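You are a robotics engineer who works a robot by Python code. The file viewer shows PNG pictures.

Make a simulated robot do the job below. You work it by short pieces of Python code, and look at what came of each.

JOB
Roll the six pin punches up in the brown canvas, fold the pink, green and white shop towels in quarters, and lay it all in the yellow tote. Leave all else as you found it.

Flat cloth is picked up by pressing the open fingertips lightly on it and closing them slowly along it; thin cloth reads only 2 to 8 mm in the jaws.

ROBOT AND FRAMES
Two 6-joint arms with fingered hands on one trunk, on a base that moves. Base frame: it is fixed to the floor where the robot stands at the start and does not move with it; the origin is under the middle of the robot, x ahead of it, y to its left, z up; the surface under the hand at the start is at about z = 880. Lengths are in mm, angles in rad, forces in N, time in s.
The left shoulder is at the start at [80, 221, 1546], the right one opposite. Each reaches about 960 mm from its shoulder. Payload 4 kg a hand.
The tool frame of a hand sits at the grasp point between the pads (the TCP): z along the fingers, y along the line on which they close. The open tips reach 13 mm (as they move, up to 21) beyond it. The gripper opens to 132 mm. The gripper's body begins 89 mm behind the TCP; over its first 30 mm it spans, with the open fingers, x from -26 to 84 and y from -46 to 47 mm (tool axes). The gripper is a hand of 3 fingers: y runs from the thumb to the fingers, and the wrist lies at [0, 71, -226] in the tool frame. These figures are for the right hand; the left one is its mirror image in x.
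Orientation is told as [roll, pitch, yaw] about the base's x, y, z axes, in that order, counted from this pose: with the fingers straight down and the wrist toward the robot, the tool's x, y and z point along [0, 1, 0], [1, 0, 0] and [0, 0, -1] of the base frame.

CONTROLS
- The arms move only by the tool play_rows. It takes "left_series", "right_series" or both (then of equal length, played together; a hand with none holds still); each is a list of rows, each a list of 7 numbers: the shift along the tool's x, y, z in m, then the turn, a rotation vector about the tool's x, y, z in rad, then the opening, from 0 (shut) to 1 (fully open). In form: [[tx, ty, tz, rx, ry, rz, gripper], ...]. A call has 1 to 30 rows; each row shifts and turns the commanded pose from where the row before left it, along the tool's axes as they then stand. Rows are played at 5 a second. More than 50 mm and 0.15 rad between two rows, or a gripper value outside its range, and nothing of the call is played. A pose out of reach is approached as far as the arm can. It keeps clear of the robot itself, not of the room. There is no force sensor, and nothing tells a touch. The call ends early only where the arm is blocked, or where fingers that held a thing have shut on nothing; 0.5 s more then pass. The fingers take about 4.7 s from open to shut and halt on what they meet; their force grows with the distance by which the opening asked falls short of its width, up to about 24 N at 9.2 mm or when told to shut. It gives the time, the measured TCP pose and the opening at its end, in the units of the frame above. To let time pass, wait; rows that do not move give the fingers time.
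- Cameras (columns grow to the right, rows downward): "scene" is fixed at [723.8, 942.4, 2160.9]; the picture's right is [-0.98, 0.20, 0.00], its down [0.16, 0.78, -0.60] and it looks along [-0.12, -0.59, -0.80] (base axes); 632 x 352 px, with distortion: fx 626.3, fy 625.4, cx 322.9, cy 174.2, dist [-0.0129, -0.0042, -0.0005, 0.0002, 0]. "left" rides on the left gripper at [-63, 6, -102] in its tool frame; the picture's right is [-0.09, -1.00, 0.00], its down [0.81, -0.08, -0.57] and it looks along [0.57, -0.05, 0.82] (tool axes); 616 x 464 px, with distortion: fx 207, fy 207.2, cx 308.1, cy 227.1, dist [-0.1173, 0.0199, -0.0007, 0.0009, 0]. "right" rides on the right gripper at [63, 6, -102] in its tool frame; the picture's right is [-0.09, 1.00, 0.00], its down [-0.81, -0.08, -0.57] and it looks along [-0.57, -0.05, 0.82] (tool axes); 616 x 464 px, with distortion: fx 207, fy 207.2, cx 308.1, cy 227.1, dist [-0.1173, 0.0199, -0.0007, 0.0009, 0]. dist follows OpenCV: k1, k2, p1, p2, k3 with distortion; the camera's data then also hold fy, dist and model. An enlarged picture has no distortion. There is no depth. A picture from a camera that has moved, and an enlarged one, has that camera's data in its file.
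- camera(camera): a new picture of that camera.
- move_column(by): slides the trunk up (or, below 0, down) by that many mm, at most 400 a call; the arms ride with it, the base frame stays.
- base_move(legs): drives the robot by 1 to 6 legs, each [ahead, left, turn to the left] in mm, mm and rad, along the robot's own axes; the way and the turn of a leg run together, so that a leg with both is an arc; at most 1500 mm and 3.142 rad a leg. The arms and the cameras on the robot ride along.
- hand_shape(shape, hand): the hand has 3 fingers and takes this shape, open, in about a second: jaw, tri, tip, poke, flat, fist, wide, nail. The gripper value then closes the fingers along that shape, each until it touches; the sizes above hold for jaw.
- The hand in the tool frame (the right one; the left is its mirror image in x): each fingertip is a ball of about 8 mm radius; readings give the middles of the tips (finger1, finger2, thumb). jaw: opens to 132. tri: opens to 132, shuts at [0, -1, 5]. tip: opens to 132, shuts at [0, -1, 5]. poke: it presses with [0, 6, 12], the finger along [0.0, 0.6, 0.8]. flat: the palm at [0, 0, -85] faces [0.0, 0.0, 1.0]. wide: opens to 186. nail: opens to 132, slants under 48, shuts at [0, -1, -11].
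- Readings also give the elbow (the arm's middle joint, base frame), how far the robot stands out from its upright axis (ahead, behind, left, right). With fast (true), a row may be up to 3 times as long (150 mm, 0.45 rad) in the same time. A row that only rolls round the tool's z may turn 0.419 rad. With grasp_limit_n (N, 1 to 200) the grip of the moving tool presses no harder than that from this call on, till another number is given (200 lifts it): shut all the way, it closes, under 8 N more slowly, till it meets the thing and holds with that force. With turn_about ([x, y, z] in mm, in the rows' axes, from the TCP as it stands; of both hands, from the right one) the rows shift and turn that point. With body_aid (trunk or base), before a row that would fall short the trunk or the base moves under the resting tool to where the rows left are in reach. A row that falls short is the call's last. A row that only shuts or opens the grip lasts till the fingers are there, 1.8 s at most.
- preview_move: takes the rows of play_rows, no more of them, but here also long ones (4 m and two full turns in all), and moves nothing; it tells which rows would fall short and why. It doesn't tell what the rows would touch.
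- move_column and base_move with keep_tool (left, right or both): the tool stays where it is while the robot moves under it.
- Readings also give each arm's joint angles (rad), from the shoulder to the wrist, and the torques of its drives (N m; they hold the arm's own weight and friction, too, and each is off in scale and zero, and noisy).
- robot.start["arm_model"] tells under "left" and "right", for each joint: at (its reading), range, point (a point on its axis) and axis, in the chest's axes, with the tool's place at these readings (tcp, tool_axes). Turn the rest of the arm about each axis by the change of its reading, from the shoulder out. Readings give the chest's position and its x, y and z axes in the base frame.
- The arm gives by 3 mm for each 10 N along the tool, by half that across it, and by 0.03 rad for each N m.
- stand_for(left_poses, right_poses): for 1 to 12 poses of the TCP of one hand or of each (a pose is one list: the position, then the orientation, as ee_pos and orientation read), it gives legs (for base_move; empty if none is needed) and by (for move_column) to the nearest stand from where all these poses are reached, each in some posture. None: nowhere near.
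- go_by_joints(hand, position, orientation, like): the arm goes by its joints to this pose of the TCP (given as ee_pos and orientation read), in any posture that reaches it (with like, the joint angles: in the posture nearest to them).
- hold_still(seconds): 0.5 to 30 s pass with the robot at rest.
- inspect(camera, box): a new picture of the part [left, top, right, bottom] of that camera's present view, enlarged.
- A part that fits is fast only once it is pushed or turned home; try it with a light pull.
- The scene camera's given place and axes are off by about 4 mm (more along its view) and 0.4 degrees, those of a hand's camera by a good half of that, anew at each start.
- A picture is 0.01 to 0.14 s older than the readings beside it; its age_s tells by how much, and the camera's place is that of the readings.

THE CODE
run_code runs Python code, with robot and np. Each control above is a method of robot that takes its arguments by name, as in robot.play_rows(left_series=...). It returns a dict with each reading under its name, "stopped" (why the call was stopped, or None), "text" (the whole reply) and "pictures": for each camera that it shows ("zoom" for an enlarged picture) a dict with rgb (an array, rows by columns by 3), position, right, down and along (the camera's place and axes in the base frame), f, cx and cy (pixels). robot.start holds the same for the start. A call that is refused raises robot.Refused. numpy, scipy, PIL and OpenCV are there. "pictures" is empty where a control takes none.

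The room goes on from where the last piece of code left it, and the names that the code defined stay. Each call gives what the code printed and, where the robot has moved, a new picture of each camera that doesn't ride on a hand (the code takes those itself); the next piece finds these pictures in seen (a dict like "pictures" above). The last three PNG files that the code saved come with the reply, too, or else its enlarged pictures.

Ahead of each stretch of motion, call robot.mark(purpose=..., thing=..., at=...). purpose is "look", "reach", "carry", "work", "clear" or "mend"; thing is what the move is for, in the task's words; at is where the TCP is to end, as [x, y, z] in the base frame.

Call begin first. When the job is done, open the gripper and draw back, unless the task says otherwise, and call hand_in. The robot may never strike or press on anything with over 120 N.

Request:
begin()

```text
The code runs in /workdir/runs/start0.
time: 0.0
left_ee_pos: [303.5, 721.4, 1020.9]
left_orientation: [0.0, 0.002, 0.0]
left_grip_width: 131.8
left_shape: jaw
left_fingertips: [[-11.6, 73.7, 5.2], [12.2, 73.8, 5.0], [-0.2, -74.3, 4.3]]
left_joint angles: [1.044, 0.567, 0.0, 1.11, -0.651, -1.984, -1.218]
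left_joint torques: [-0.21, 17.64, -0.73, 6.17, -0.41, -0.13, -0.05]
left_elbow: [198.0, 423.0, 1250.0]
right_ee_pos: [668.6, -238.2, 1022.1]
right_orientation: [0.0, 0.002, 0.002]
right_grip_width: 131.8
right_shape: jaw
right_fingertips: [[12.5, 74.3, 4.5], [-12.9, 73.6, 5.3], [0.5, -74.8, 3.9]]
right_joint angles: [0.03, 0.99, 0.0, 0.332, -0.019, -2.016, -0.033]
right_joint torques: [1.02, 22.5, -1.19, 6.0, 0.14, -0.57, -0.23]
right_elbow: [414.0, -231.0, 1371.0]
trunk travel left (down, up): [-798.0, 42.0]
robot x, y, heading: [1.0, -0.1, 0.003]
stands out: [800.0, 290.0, 770.0, 290.0]
chest position: [4.7, 2.0, 1545.5]
chest axes: [[1.0, 0.0, -0.003], [0.0, 1.0, -0.0013], [0.003, 0.0013, 1.0]]
at 0 s; pictures: scene
```

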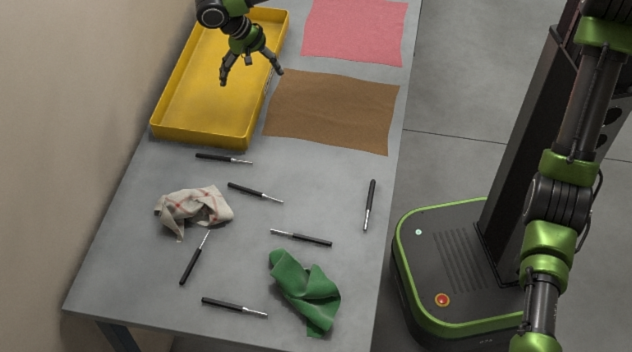

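```python
import numpy as np, cv2
from PIL import Image
print(robot.start.keys())
print({k:v for k,v in robot.start.items() if k not in ('pictures','text')})
p=robot.start['pictures']['scene']
print({k:v for k,v in p.items() if k!='rgb'})
for c in ['left','right']:
    r=robot.camera(camera=c)
    pp=r['pictures'][c]
    print({k:v for k,v in pp.items() if k!='rgb'})
    Image.fromarray(pp['rgb']).resize((1232,928),Image.LANCZOS).save(f'{c}.png')
Image.fromarray(p['rgb']).resize((1896,1056),Image.LANCZOS).save('scene.png')
```

```text
dict_keys(['stopped', 'text', 'time', 'left_ee_pos', 'left_orientation', 'left_grip_width', 'left_shape', 'left_fingertips', 'left_joint angles', 'left_joint torques', 'left_elbow', 'right_ee_pos', 'right_orientation', 'right_grip_width', 'right_shape', 'right_fingertips', 'right_joint angles', 'right_joint torques', 'right_elbow', 'trunk travel left (down, up)', 'robot x, y, heading', 'stands out', 'chest position', 'chest axes', 'pictures', 'arm_model'])
{'stopped': None, 'time': 0.0, 'left_ee_pos': [303.5, 721.4, 1020.9], 'left_orientation': [0.0, 0.002, 0.0], 'left_grip_width': 131.8, 'left_shape': 'jaw', 'left_fingertips': [[-11.6, 73.7, 5.2], [12.2, 73.8, 5.0], [-0.2, -74.3, 4.3]], 'left_joint angles': [1.044, 0.567, 0.0, 1.11, -0.651, -1.984, -1.218], 'left_joint torques': [-0.21, 17.64, -0.73, 6.17, -0.41, -0.13, -0.05], 'left_elbow': [198.0, 423.0, 1250.0], 'right_ee_pos': [668.6, -238.2, 1022.1], 'right_orientation': [0.0, 0.002, 0.002], 'right_grip_width': 131.8, 'right_shape': 'jaw', 'right_fingertips': [[12.5, 74.3, 4.5], [-12.9, 73.6, 5.3], [0.5, -74.8, 3.9]], 'right_joint angles': [0.03, 0.99, 0.0, 0.332, -0.019, -2.016, -0.033], 'right_joint torques': [1.02, 22.5, -1.19, 6.0, 0.14, -0.57, -0.23], 'right_elbow': [414.0, -231.0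, 1371.0], 'trunk travel left (down, up)': [-798.0, 42.0], 'robot x, y, heading': [1.0, -0.1, 0.003], 'stands out': [800.0, 290.0, 770.0, 290.0], 'chest position': [4.7, 2.0, 1545.5], 'chest axes': [[1.0, 0.0, -0.003], [0.0, 1.0, -0.0013], [0.003, 0.0013, 1.0]], 'arm_model': {'left': {'at': [1.04336, 0.56723, 0.0, 1.11073, -0.65031, -1.98514, -1.21859], 'range': [[-1.8675, 1.8675], [-1.15192, 2.16421], [0.0, 0.0], [0.03491, 2.56563], [-2.86234, 2.86234], [-2.00713, 2.00713], [-3.00197, 3.00197]], 'point': [[75.0, 218.7, 104.3], [75.3, 218.8, 0.7], [106.0, 271.2, -94.1], [193.7, 421.0, -294.6], [250.6, 518.6, -320.3], [366.9, 718.4, -294.8], [322.2, 718.5, -348.7]], 'axis': [[-0.003, -0.0013, 1.0], [0.8641, -0.5033, 0.002], [0.0, 0.0, 0.0], [0.8641, -0.5033, 0.002], [-0.5, -0.859, -0.1097], [0.7222, -0.3437, -0.6003], [0.6388, -0.0013, 0.7693]], 'slides': [False, False, False, False, False, False, False], 'tcp': [297.4, 718.8, -520.8], 'tool_axes': [[-0.0001, 1.0, 0.0019], [1.0, 0.0001, 0.0051], [0.0051, 0.0019, -1.0]]}, 'right': {'at': [0.02915, 0.98908, 0.0, 0.33074, -0.0199, -2.01568, -0.03281], 'range': [[-1.8675, 1.8675], [-1.15192, 2.16421], [0.0, 0.0], [0.03491, 2.56563], [-2.86234, 2.86234], [-2.00713, 2.00713], [-3.00197, 3.00197]], 'point': [[75.0, -222.9, 103.7], [75.3, -222.8, 0.1], [169.5, -225.5, -61.4], [409.9, -232.3, -173.2], [506.6, -235.0, -236.9], [732.0, -241.5, -293.9], [687.3, -241.4, -347.8]], 'axis': [[0.003, 0.0013, -1.0], [-0.0291, -0.9996, -0.0014], [0.0, 0.0, 0.0], [-0.0291, -0.9996, -0.0014], [0.969, -0.0278, -0.2454], [-0.0242, -0.9995, 0.0179], [-0.6388, 0.0017, -0.7693]], 'slides': [False, False, False, False, False, False, False], 'tcp': [662.5, -240.9, -519.9], 'tool_axes': [[-0.001, 1.0, 0.0031], [1.0, 0.001, 0.0052], [0.0052, 0.0031, -1.0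]]}}}
{'position': array([ 723.8,  942.4, 2160.9]), 'right': array([-0.9793,  0.2025,  0.    ]), 'down': array([ 0.1616,  0.7814, -0.6028]), 'along': array([-0.1221, -0.5903, -0.7979]), 'f': 626.3, 'cx': 322.9, 'cy': 174.2, 'fy': 625.4, 'dist': array([-0.0129, -0.0042, -0.0005,  0.0002,  0.    ]), 'model': 'radial', 'age_s': 0.038}
{'position': array([ 310.6,  658.1, 1122.2]), 'right': array([-9.958e-01, -9.190e-02,  8.000e-04]), 'down': array([-0.0747,  0.8139,  0.5761]), 'along': array([-0.0536,  0.5735, -0.8174]), 'f': 207.0, 'cx': 308.1, 'cy': 227.1, 'fy': 207.2, 'dist': array([-0.1173,  0.0199, -0.0007,  0.0009,  0.    ]), 'model': 'radial', 'age_s': 0.031}
{'position': array([ 674.7, -175.3, 1123.9]), 'right': array([ 0.9957, -0.0927, -0.0012]), 'down': array([-0.0752, -0.8158,  0.5734]), 'along': array([-0.0542, -0.5708, -0.8193]), 'f': 207.0, 'cx': 308.1, 'cy': 227.1, 'fy': 207.2, 'dist': array([-0.1173,  0.0199, -0.0007,  0.0009,  0.    ]), 'model': 'radial', 'age_s': 0.036}
at 0 s; pictures: left.png, right.png, scene.png
```

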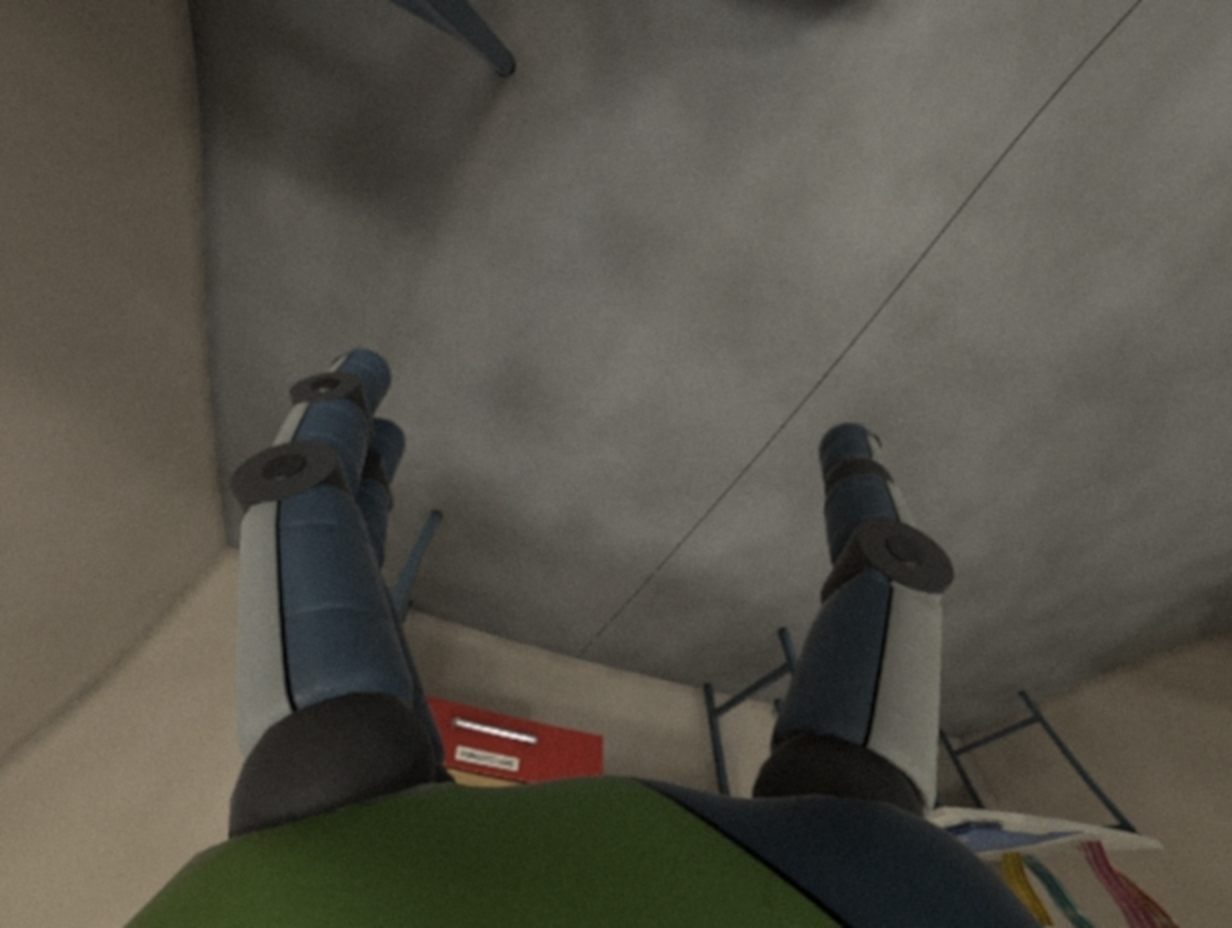

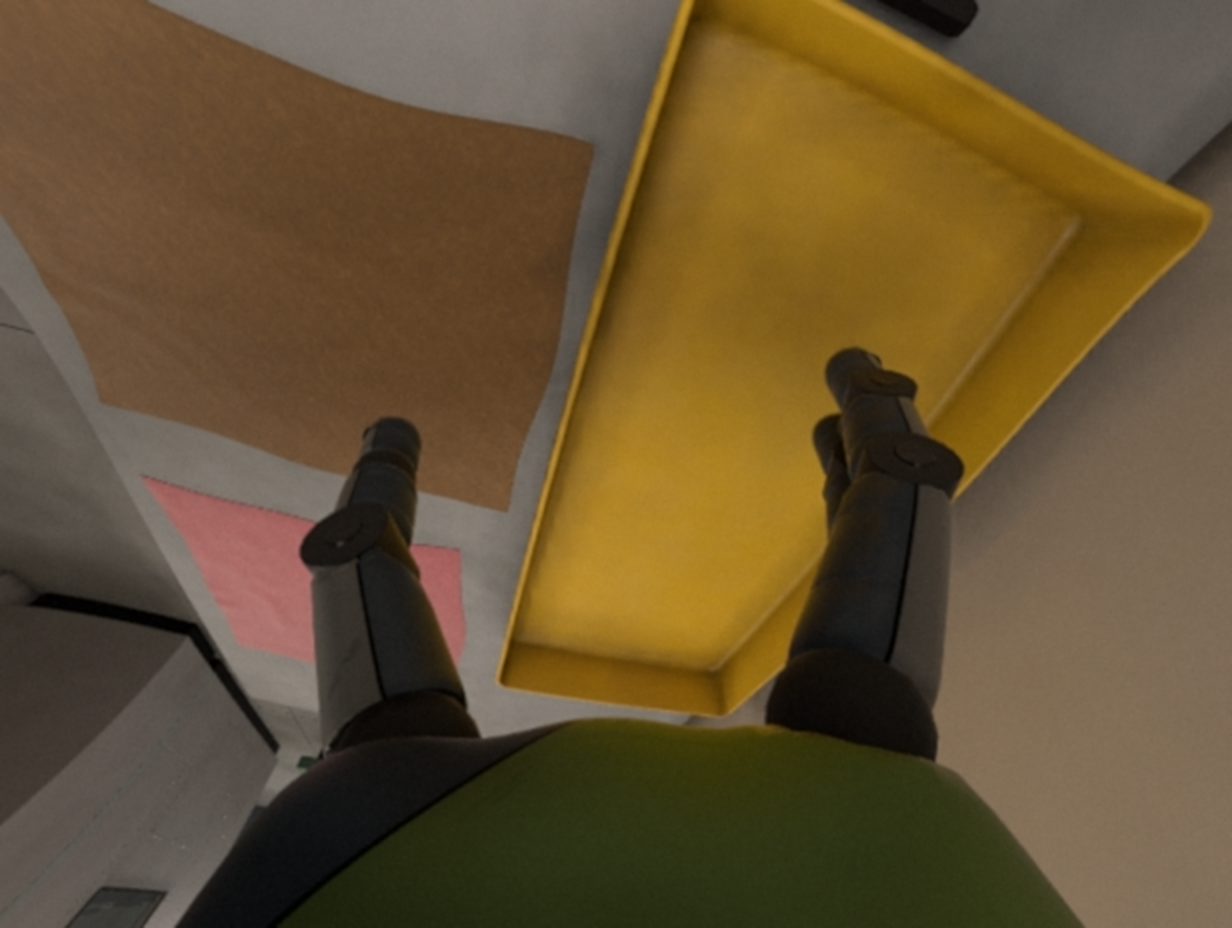

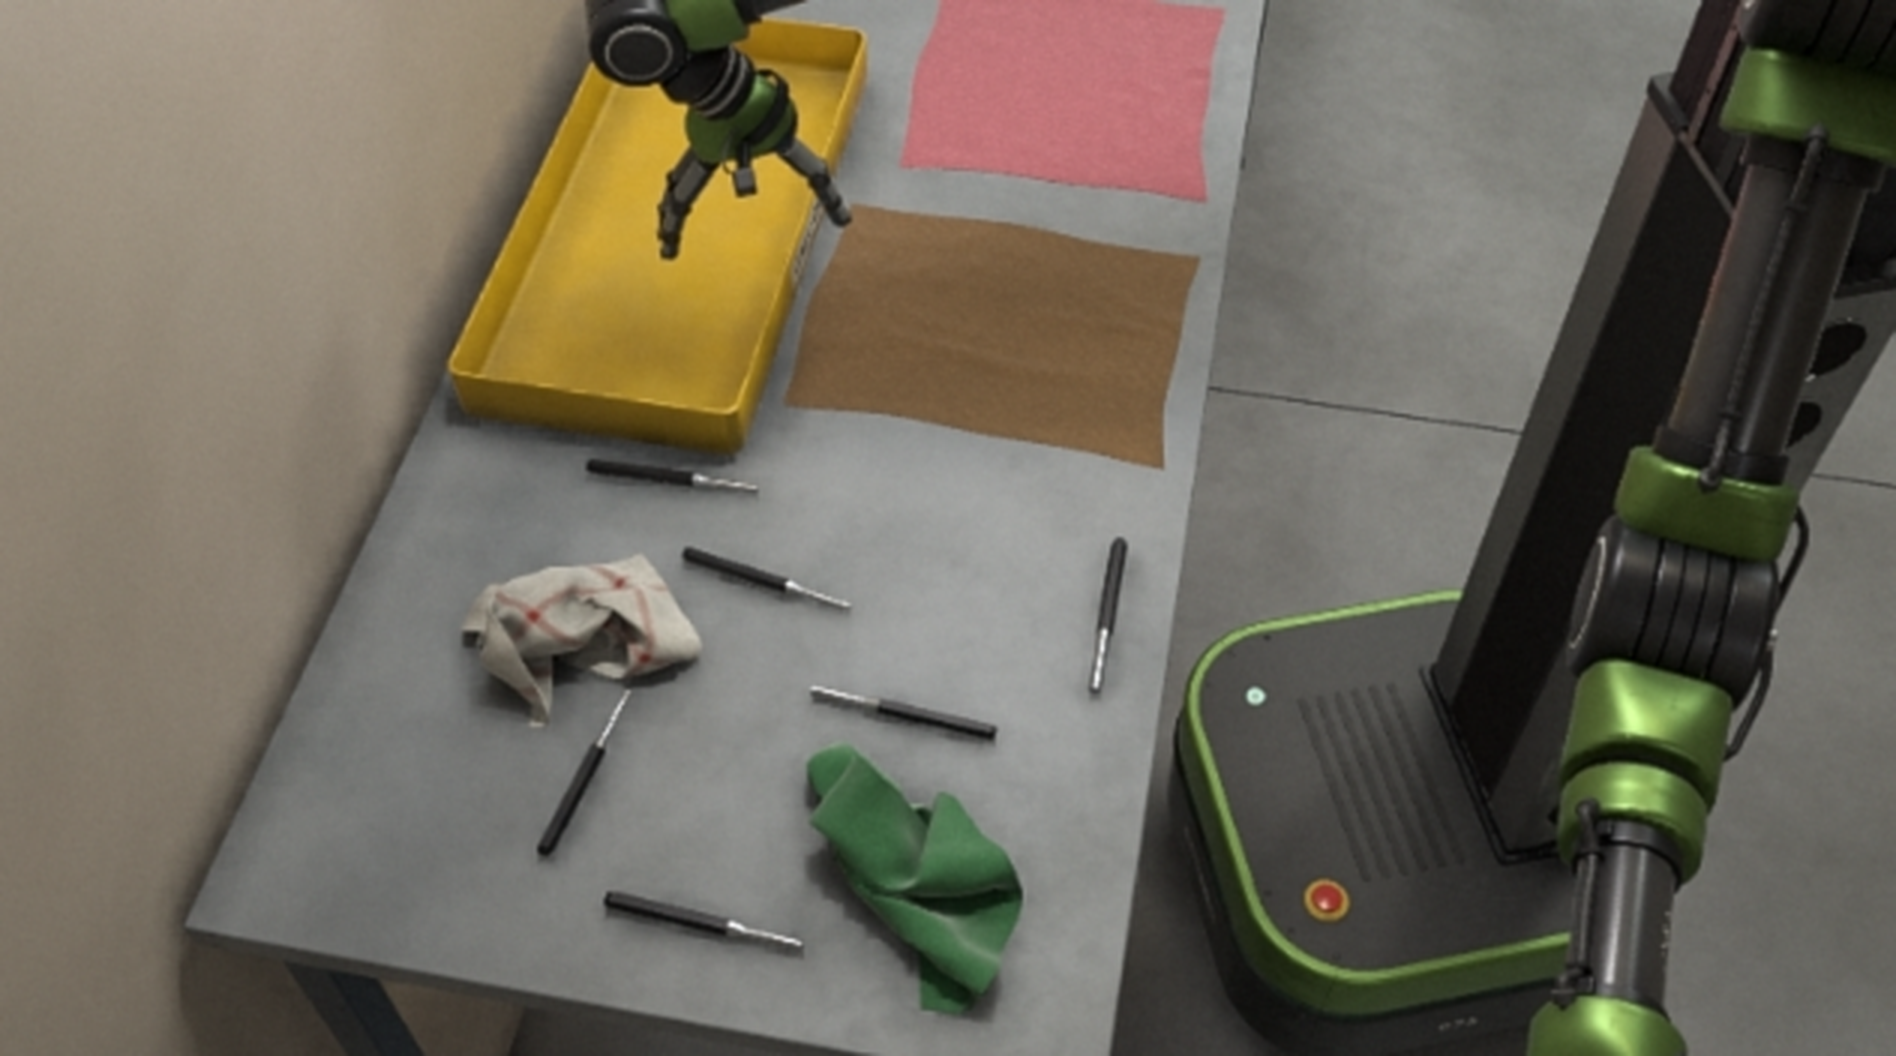

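```python
src = r'''
import numpy as np, cv2
from PIL import Image
from scipy.spatial.transform import Rotation as Rot
def KD(p):
    K=np.array([[p['f'],0,p['cx']],[0,p.get('fy',p['f']),p['cy']],[0,0,1.]])
    D=np.array(p.get('dist',np.zeros(5)),float) if p.get('dist',None) is not None else np.zeros(5)
    return K,D
def CR(p): return np.array([p['right'],p['down'],p['along']],float)
def ray(p,uv):
    K,D=KD(p)
    uv=np.array(uv,float).reshape(-1,1,2)
    n=cv2.undistortPointsIter(uv,K,D,None,None,(3,100,1e-9)).reshape(-1,2)
    d=np.c_[n,np.ones(len(n))]@CR(p)
    return d/np.linalg.norm(d,axis=1,keepdims=True)
def bp(p,uv,z=880.):
    d=ray(p,uv); o=np.array(p['position'],float)
    t=(z-o[2])/d[:,2]
    r=o+d*t[:,None]
    return r[0] if np.ndim(uv)==1 else r
def proj(p,X):
    X=np.array(X,float); one=X.ndim==1
    X=X.reshape(-1,3)
    c=(X-np.array(p['position']))@CR(p).T
    K,D=KD(p)
    z=np.maximum(c[:,2],1e-3)
    x=c[:,0]/z;y=c[:,1]/z
    r2=x*x+y*y
    k=1+D[0]*r2+D[1]*r2**2+D[4]*r2**3
    xd=x*k+2*D[2]*x*y+D[3]*(r2+2*x*x); yd=y*k+D[2]*(r2+2*y*y)+2*D[3]*x*y
    u=np.c_[K[0,0]*xd+K[0,2],K[1,1]*yd+K[1,2]]
    u[(c[:,2]<1)|(r2>9)]=-1e4
    return u[0] if one else u
def tri(obs):
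    A=np.zeros((3,3));b=np.zeros(3)
    for p,uv in obs:
        d=ray(p,uv)[0];o=np.array(p['position'],float)
        M=np.eye(3)-np.outer(d,d);A+=M;b+=M@o
    X=np.linalg.solve(A,b)
    res=[np.linalg.norm(np.cross(X-np.array(p['position']),ray(p,uv)[0])) for p,uv in obs]
    return X,res
def ortho(p,xr,yr,z=880.,s=1.5,grid=50,name=None,gain=1.0,pts=None):
    # image: up=+x, left=+y
    W=int((yr[1]-yr[0])*s);H=int((xr[1]-xr[0])*s)
    jj,ii=np.meshgrid(np.arange(W),np.arange(H))
    X=np.stack([xr[1]-ii/s,yr[1]-jj/s,np.full(ii.shape,z)],-1).reshape(-1,3)
    u=proj(p,X).reshape(H,W,2).astype(np.float32)
    im=cv2.remap(p['rgb'],u[...,0],u[...,1],cv2.INTER_CUBIC)
    if gain!=1: im=np.clip(im.astype(float)*gain,0,255).astype(np.uint8)
    raw=im.copy()
    if grid:
        ov=im.copy()
        for x in range(int(np.ceil(xr[0]/grid))*grid,int(xr[1])+1,grid):
            i=int(round((xr[1]-x)*s)); cv2.line(ov,(0,i),(W,i),(0,255,255),1)
        for y in range(int(np.ceil(yr[0]/grid))*grid,int(yr[1])+1,grid):
            j=int(round((yr[1]-y)*s)); cv2.line(ov,(j,0),(j,H),(0,255,255),1)
        im=cv2.addWeighted(ov,0.25,im,0.75,0)
        for x in range(int(np.ceil(xr[0]/grid))*grid,int(xr[1])+1,grid):
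            i=int(round((xr[1]-x)*s)); cv2.putText(im,str(x),(2,i-2),0,0.45,(255,255,0),1,cv2.LINE_AA)
        for y in range(int(np.ceil(yr[0]/grid))*grid,int(yr[1])+1,grid):
            j=int(round((yr[1]-y)*s)); cv2.putText(im,str(y),(j+2,12),0,0.45,(255,255,0),1,cv2.LINE_AA)
    if pts is not None:
        for q in pts:
            cv2.circle(im,(int(round((yr[1]-q[1])*s)),int(round((xr[1]-q[0])*s))),4,(255,0,255),1,cv2.LINE_AA)
    if name: Image.fromarray(im).save(name)
    return raw
def save(p,name,k=2,gain=1.0):
    im=p['rgb']
    if gain!=1: im=np.clip(im.astype(float)*gain,0,255).astype(np.uint8)
    Image.fromarray(im).resize((int(im.shape[1]*k),int(im.shape[0]*k)),Image.LANCZOS).save(name)
def cam(c): return robot.camera(camera=c)['pictures'][c]
def zoom(c,box): return robot.inspect(camera=c,box=[int(b) for b in box])['pictures']['zoom']
'''
open('/workdir/h1.py','w').write(src); exec(src)
S0=robot.start['pictures']['scene']
ortho(S0,(200,1000),(-800,600),s=1.3,name='top.png')
z=zoom('scene',[130,140,400,352]); print({k:v for k,v in z.items() if k!='rgb'},z['rgb'].shape)
save(z,'z1.png',2)
```

```text
{'position': array([ 723.8,  942.4, 2160.9]), 'right': array([-0.9793,  0.2025,  0.    ]), 'down': array([ 0.1616,  0.7814, -0.6028]), 'along': array([-0.1221, -0.5903, -0.7979]), 'f': 1033.1, 'cx': 411.8, 'cy': 56.4, 'age_s': 0.038} (351, 632, 3)
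at 0 s; pictures: top.png, z1.png
```

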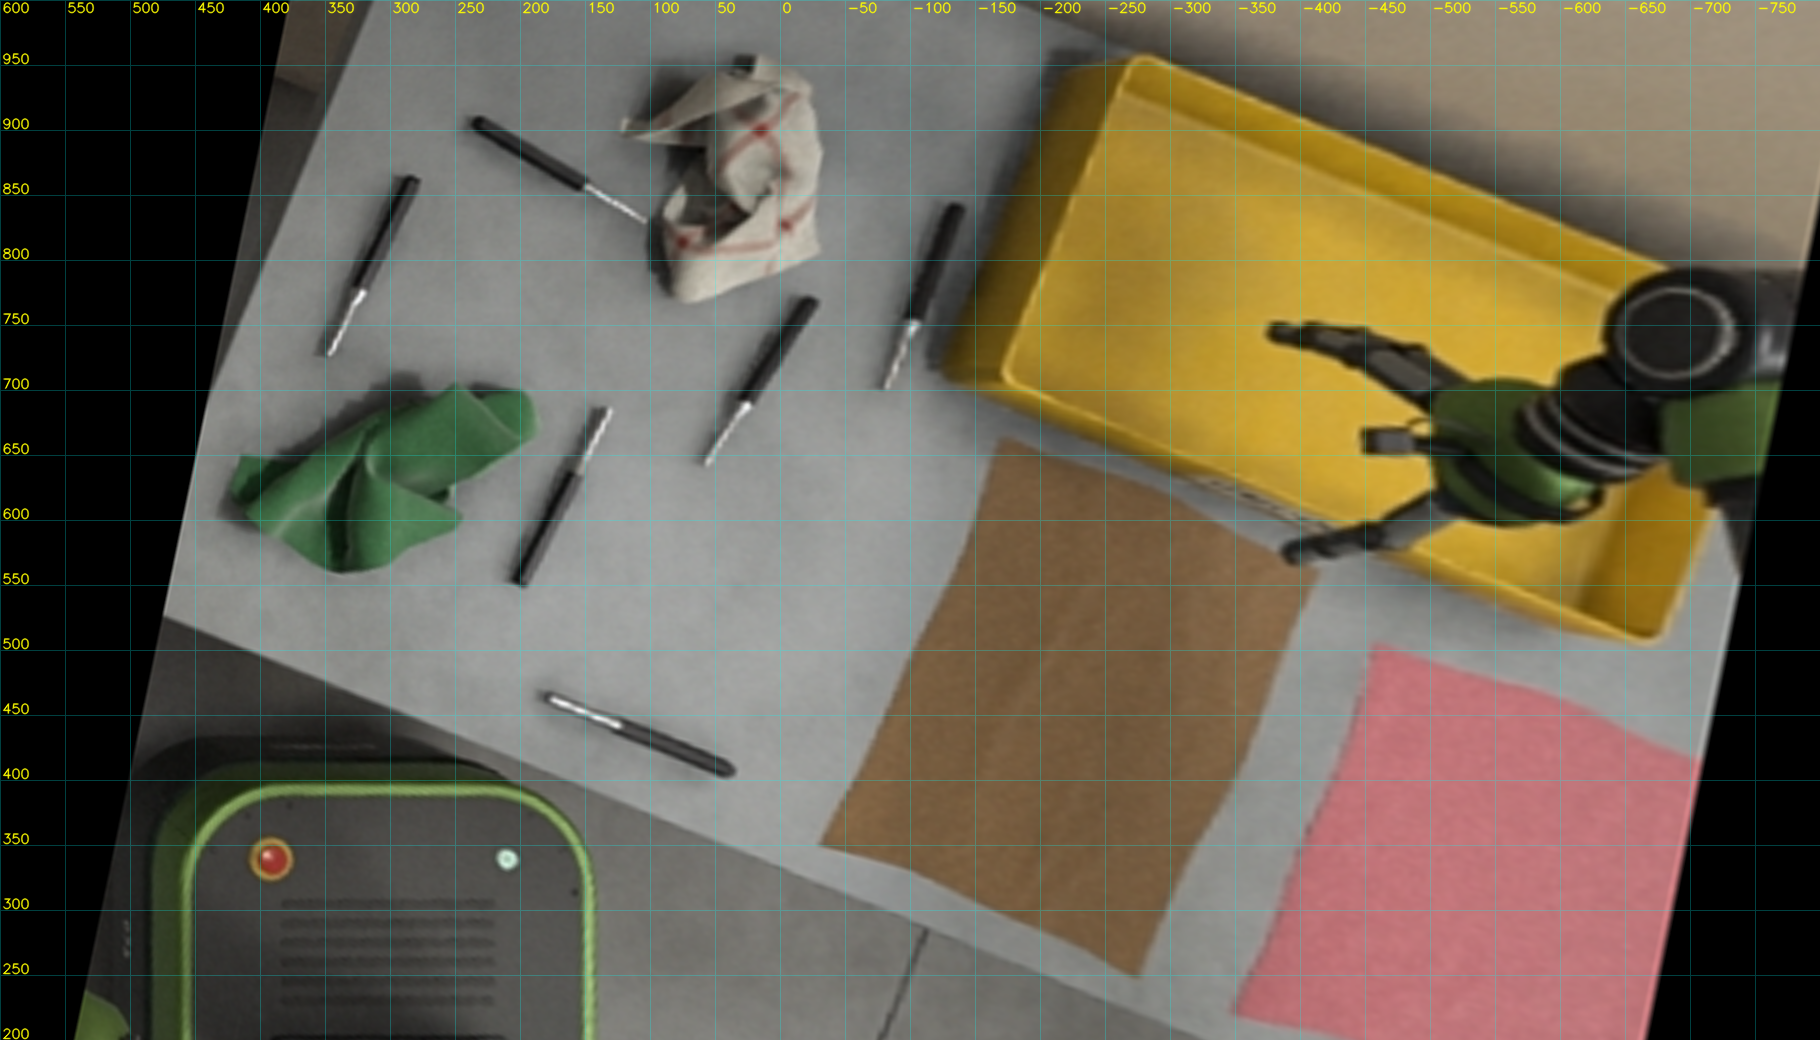

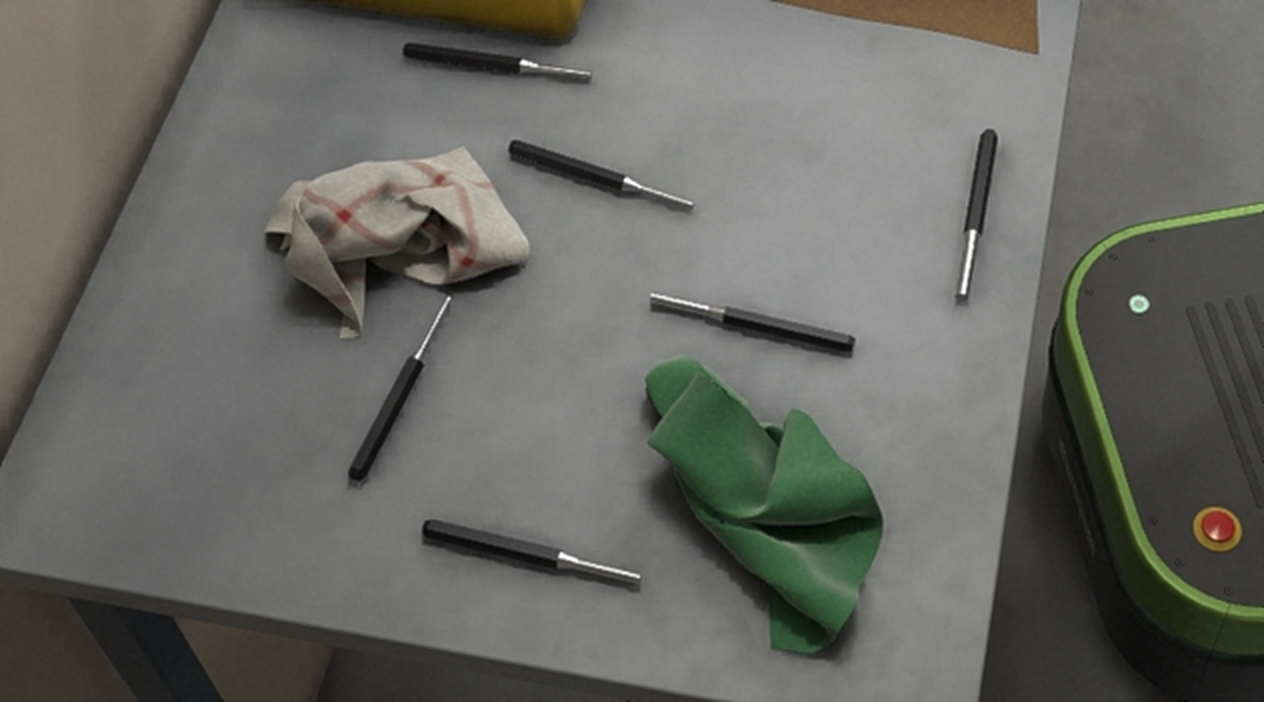

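```python
src2 = r'''
from scipy.optimize import least_squares
AM=robot.start['arm_model']
JI=[0,1,3,4,5,6]
def fk_chest(h,q,full=False):
    m=AM[h]; R=np.eye(3); t=np.zeros(3); pts=[];axs=[]
    for i in range(7):
        p=np.array(m['point'][i]);a=np.array(m['axis'][i])
        pts.append(R@p+t); axs.append(R@a)
        if i==2: continue
        a=a/np.linalg.norm(a)
        Ri=Rot.from_rotvec(a*(q[i]-m['at'][i])).as_matrix()
        t=R@(p-Ri@p)+t; R=R@Ri
    P=R@np.array(m['tcp'])+t; RR=R@np.array(m['tool_axes']).T
    return (P,RR,np.array(pts),np.array(axs)) if full else (P,RR)
def chest(x,y,hd,z):
    Rz=Rot.from_euler('z',hd).as_matrix()
    Rc=Rz@Rot.from_euler('z',-0.003).as_matrix()@np.array(robot.start['chest axes']).T
    return np.array([x,y,z])+Rz@np.array([3.7,2.1,0]),Rc
def ik(h,P,R,q0,ch,it=40):
    Pc=ch[1].T@(np.array(P)-ch[0]); Rc=ch[1].T@R
    q=np.array(q0,float).copy(); rg=np.array(AM[h]['range'])
    for k in range(it):
        p,r,pts,axs=fk_chest(h,q,True)
        e=np.r_[(Pc-p)/300,Rot.from_matrix(Rc@r.T).as_rotvec()]
        if np.linalg.norm(e)<1e-4: break
        J=np.array([np.r_[np.cross(axs[i],p-pts[i])/300,axs[i]] for i in JI]).T
        dq=np.linalg.solve(J.T@J+1e-4*np.eye(6),J.T@e)
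        n=np.abs(dq).max()
        if n>0.4: dq*=0.4/n
        q[JI]+=dq; q=np.clip(q,rg[:,0],rg[:,1])
    p,r=fk_chest(h,q)
    err=np.linalg.norm(Pc-p)+300*np.linalg.norm(Rot.from_matrix(Rc@r.T).as_rotvec())
    return q,err
R0=np.array([[0,1,0],[1,0,0],[0,0,-1.]]).T
def ori2R(o): return Rot.from_euler('xyz',o).as_matrix()@R0
def R2ori(R): return Rot.from_matrix(R@R0.T).as_euler('xyz')
'''
open('/workdir/h2.py','w').write(src2); exec(src2)
# front edge of bench
e=bp(S0,[[1268/3,0],[1112/3,1055/3]]); print(e)
d=e[1]-e[0]; d/=np.linalg.norm(d); TH=np.arctan2(d[1],d[0])-np.pi/2; print(TH)
U=np.array([np.cos(TH),np.sin(TH),0]);V=np.array([-np.sin(TH),np.cos(TH),0]);Z=np.array([0,0,1.])
RT=np.array([U,V,Z]).T
def T2B(p): return np.array(p,float)@RT.T
def B2T(p): return np.array(p,float)@RT
def tp(p):
    q=dict(p); 
    for k in ['position','right','down','along']: q[k]=B2T(p[k])
    return q
print(B2T(e))
ortho(tp(S0),(250,1020),(-620,740),s=1.4,name='top.png')
for h in ['left','right']:
    q=robot.start[h+'_joint angles']; ch=chest(1,-0.1,0.003,1545.5)
    P,R=fk_chest(h,q); print(ch[1]@P+ch[0],R2ori(ch[1]@R))
# yaw range fingers down, right hand
for cz in [1545,1450,1350,1250]:
  for pos in [(350,-100),(500,-100),(650,-100),(450,-250)]:
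    ch=chest(0,0,0,cz); out=[]
    for sg in [1,-1]:
        q=np.array(robot.start['right_joint angles']); last=None
        for yaw in np.arange(0,4.8,0.1)*sg:
            q,err=ik('right',[pos[0],pos[1],885],ori2R([0,0,yaw]),q,ch)
            out.append((round(yaw,1),err<2))
    out=sorted(out); 
    print(cz,pos,''.join('#' if o else '.' for y,o in out[:48]),''.join('#' if o else '.' for y,o in out[48:]))
```

```text
[[  66.34222177 -635.40906426  880.        ]
 [ 524.30862571  476.202347    880.        ]]
-0.39079475388602414
[[ 303.38261899 -562.23211918  880.        ]
 [ 303.38261899  640.02124713  880.        ]]
[ 300.02263391  720.38775633 1022.53736832] [ 0.00131506 -0.00141711  0.0005781 ]
[ 666.46813055 -239.8581602  1024.80369776] [ 2.73627775e-03 -4.08583922e-03  6.11630480e-05]
1545 (350, -100) .....................######################..... ..............#####################.............
1545 (500, -100) ....................#########################... .........#########################..............
1545 (650, -100) ....#############..............#................ ....................#############...............
1545 (450, -250) ................#######################......... ........######################..................
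1450 (350, -100) .....................#################.......... ..................#################.............
1450 (500, -100) ....................##################.......... ...............###################..............
1450 (650, -100) ...................#######################...... ..........#######################...............
1450 (450, -250) ................##################.............. .............#################..................
1350 (350, -100) .....................#############.............. ......................#############.............
1350 (500, -100) ....................##############.............. ...................##############...............
1350 (650, -100) ...................###################.......... ...............##################...............
1350 (450, -250) .................#############.................. ................##############..................
1250 (350, -100) ..........................####.................. ................................................
1250 (500, -100) .....................##########................. .......................##########...............
1250 (650, -100) ....................##############.............. ..................###############...............
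1250 (450, -250) .................#########...................... .....................########...................
at 0 s; pictures: top.png
```

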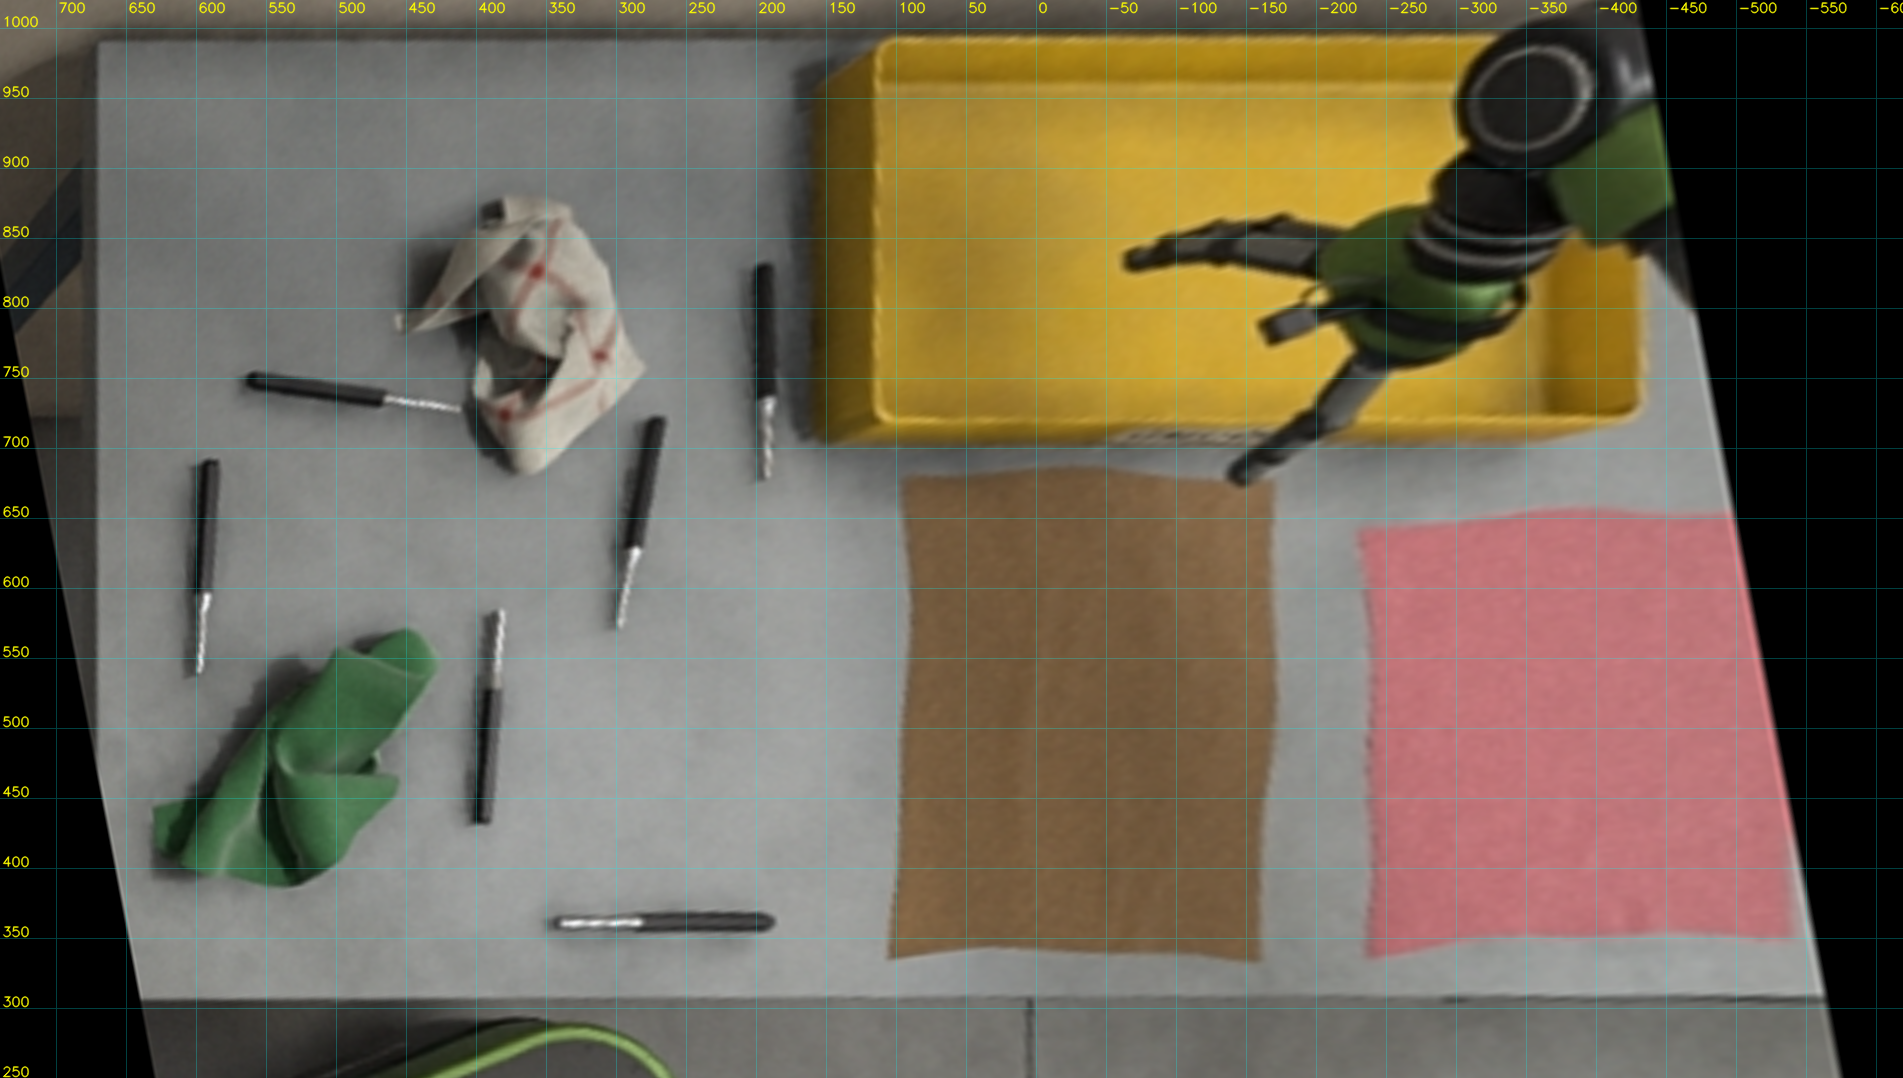

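```python
PR0=cam('right')
ortho(tp(PR0),(280,1000),(-620,260),s=1.5,name='topR.png',gain=1.4)
def zoomT(c,p,center,half,z=885):
    # enlarged picture of the bench patch round center (bench frame)
    pts=np.array([[center[0]+a*half,center[1]+b*half,z] for a in(-1,1) for b in(-1,1)])
    u=proj(tp(p),pts); H,W=p['rgb'].shape[:2]
    box=[max(0,u[:,0].min()),max(0,u[:,1].min()),min(W,u[:,0].max()),min(H,u[:,1].max())]
    return zoom(c,box)
pc=[(360,268),(508,392),(647,285),(755,194),(615,594),(738,492)]
ims=[]
for c in pc:
    z=zoomT('scene',S0,c,85)
    ortho(tp(z),(c[0]-90,c[0]+90),(c[1]-90,c[1]+90),z=886,s=3.3,grid=20,name='t.png')
    ims.append(np.array(Image.open('t.png'))[:590,:590])
Image.fromarray(np.vstack([np.hstack(ims[:3]),np.hstack(ims[3:])])).save('punches.png')
z1=zoomT('scene',S0,(480,520),120); z2=zoomT('scene',S0,(780,365),120)
Image.fromarray(np.vstack([z1['rgb'],z2['rgb']])).resize((1264,1404),Image.LANCZOS).save('towels.png')
```

```text
at 0 s; pictures: t.png, punches.png, towels.png
```

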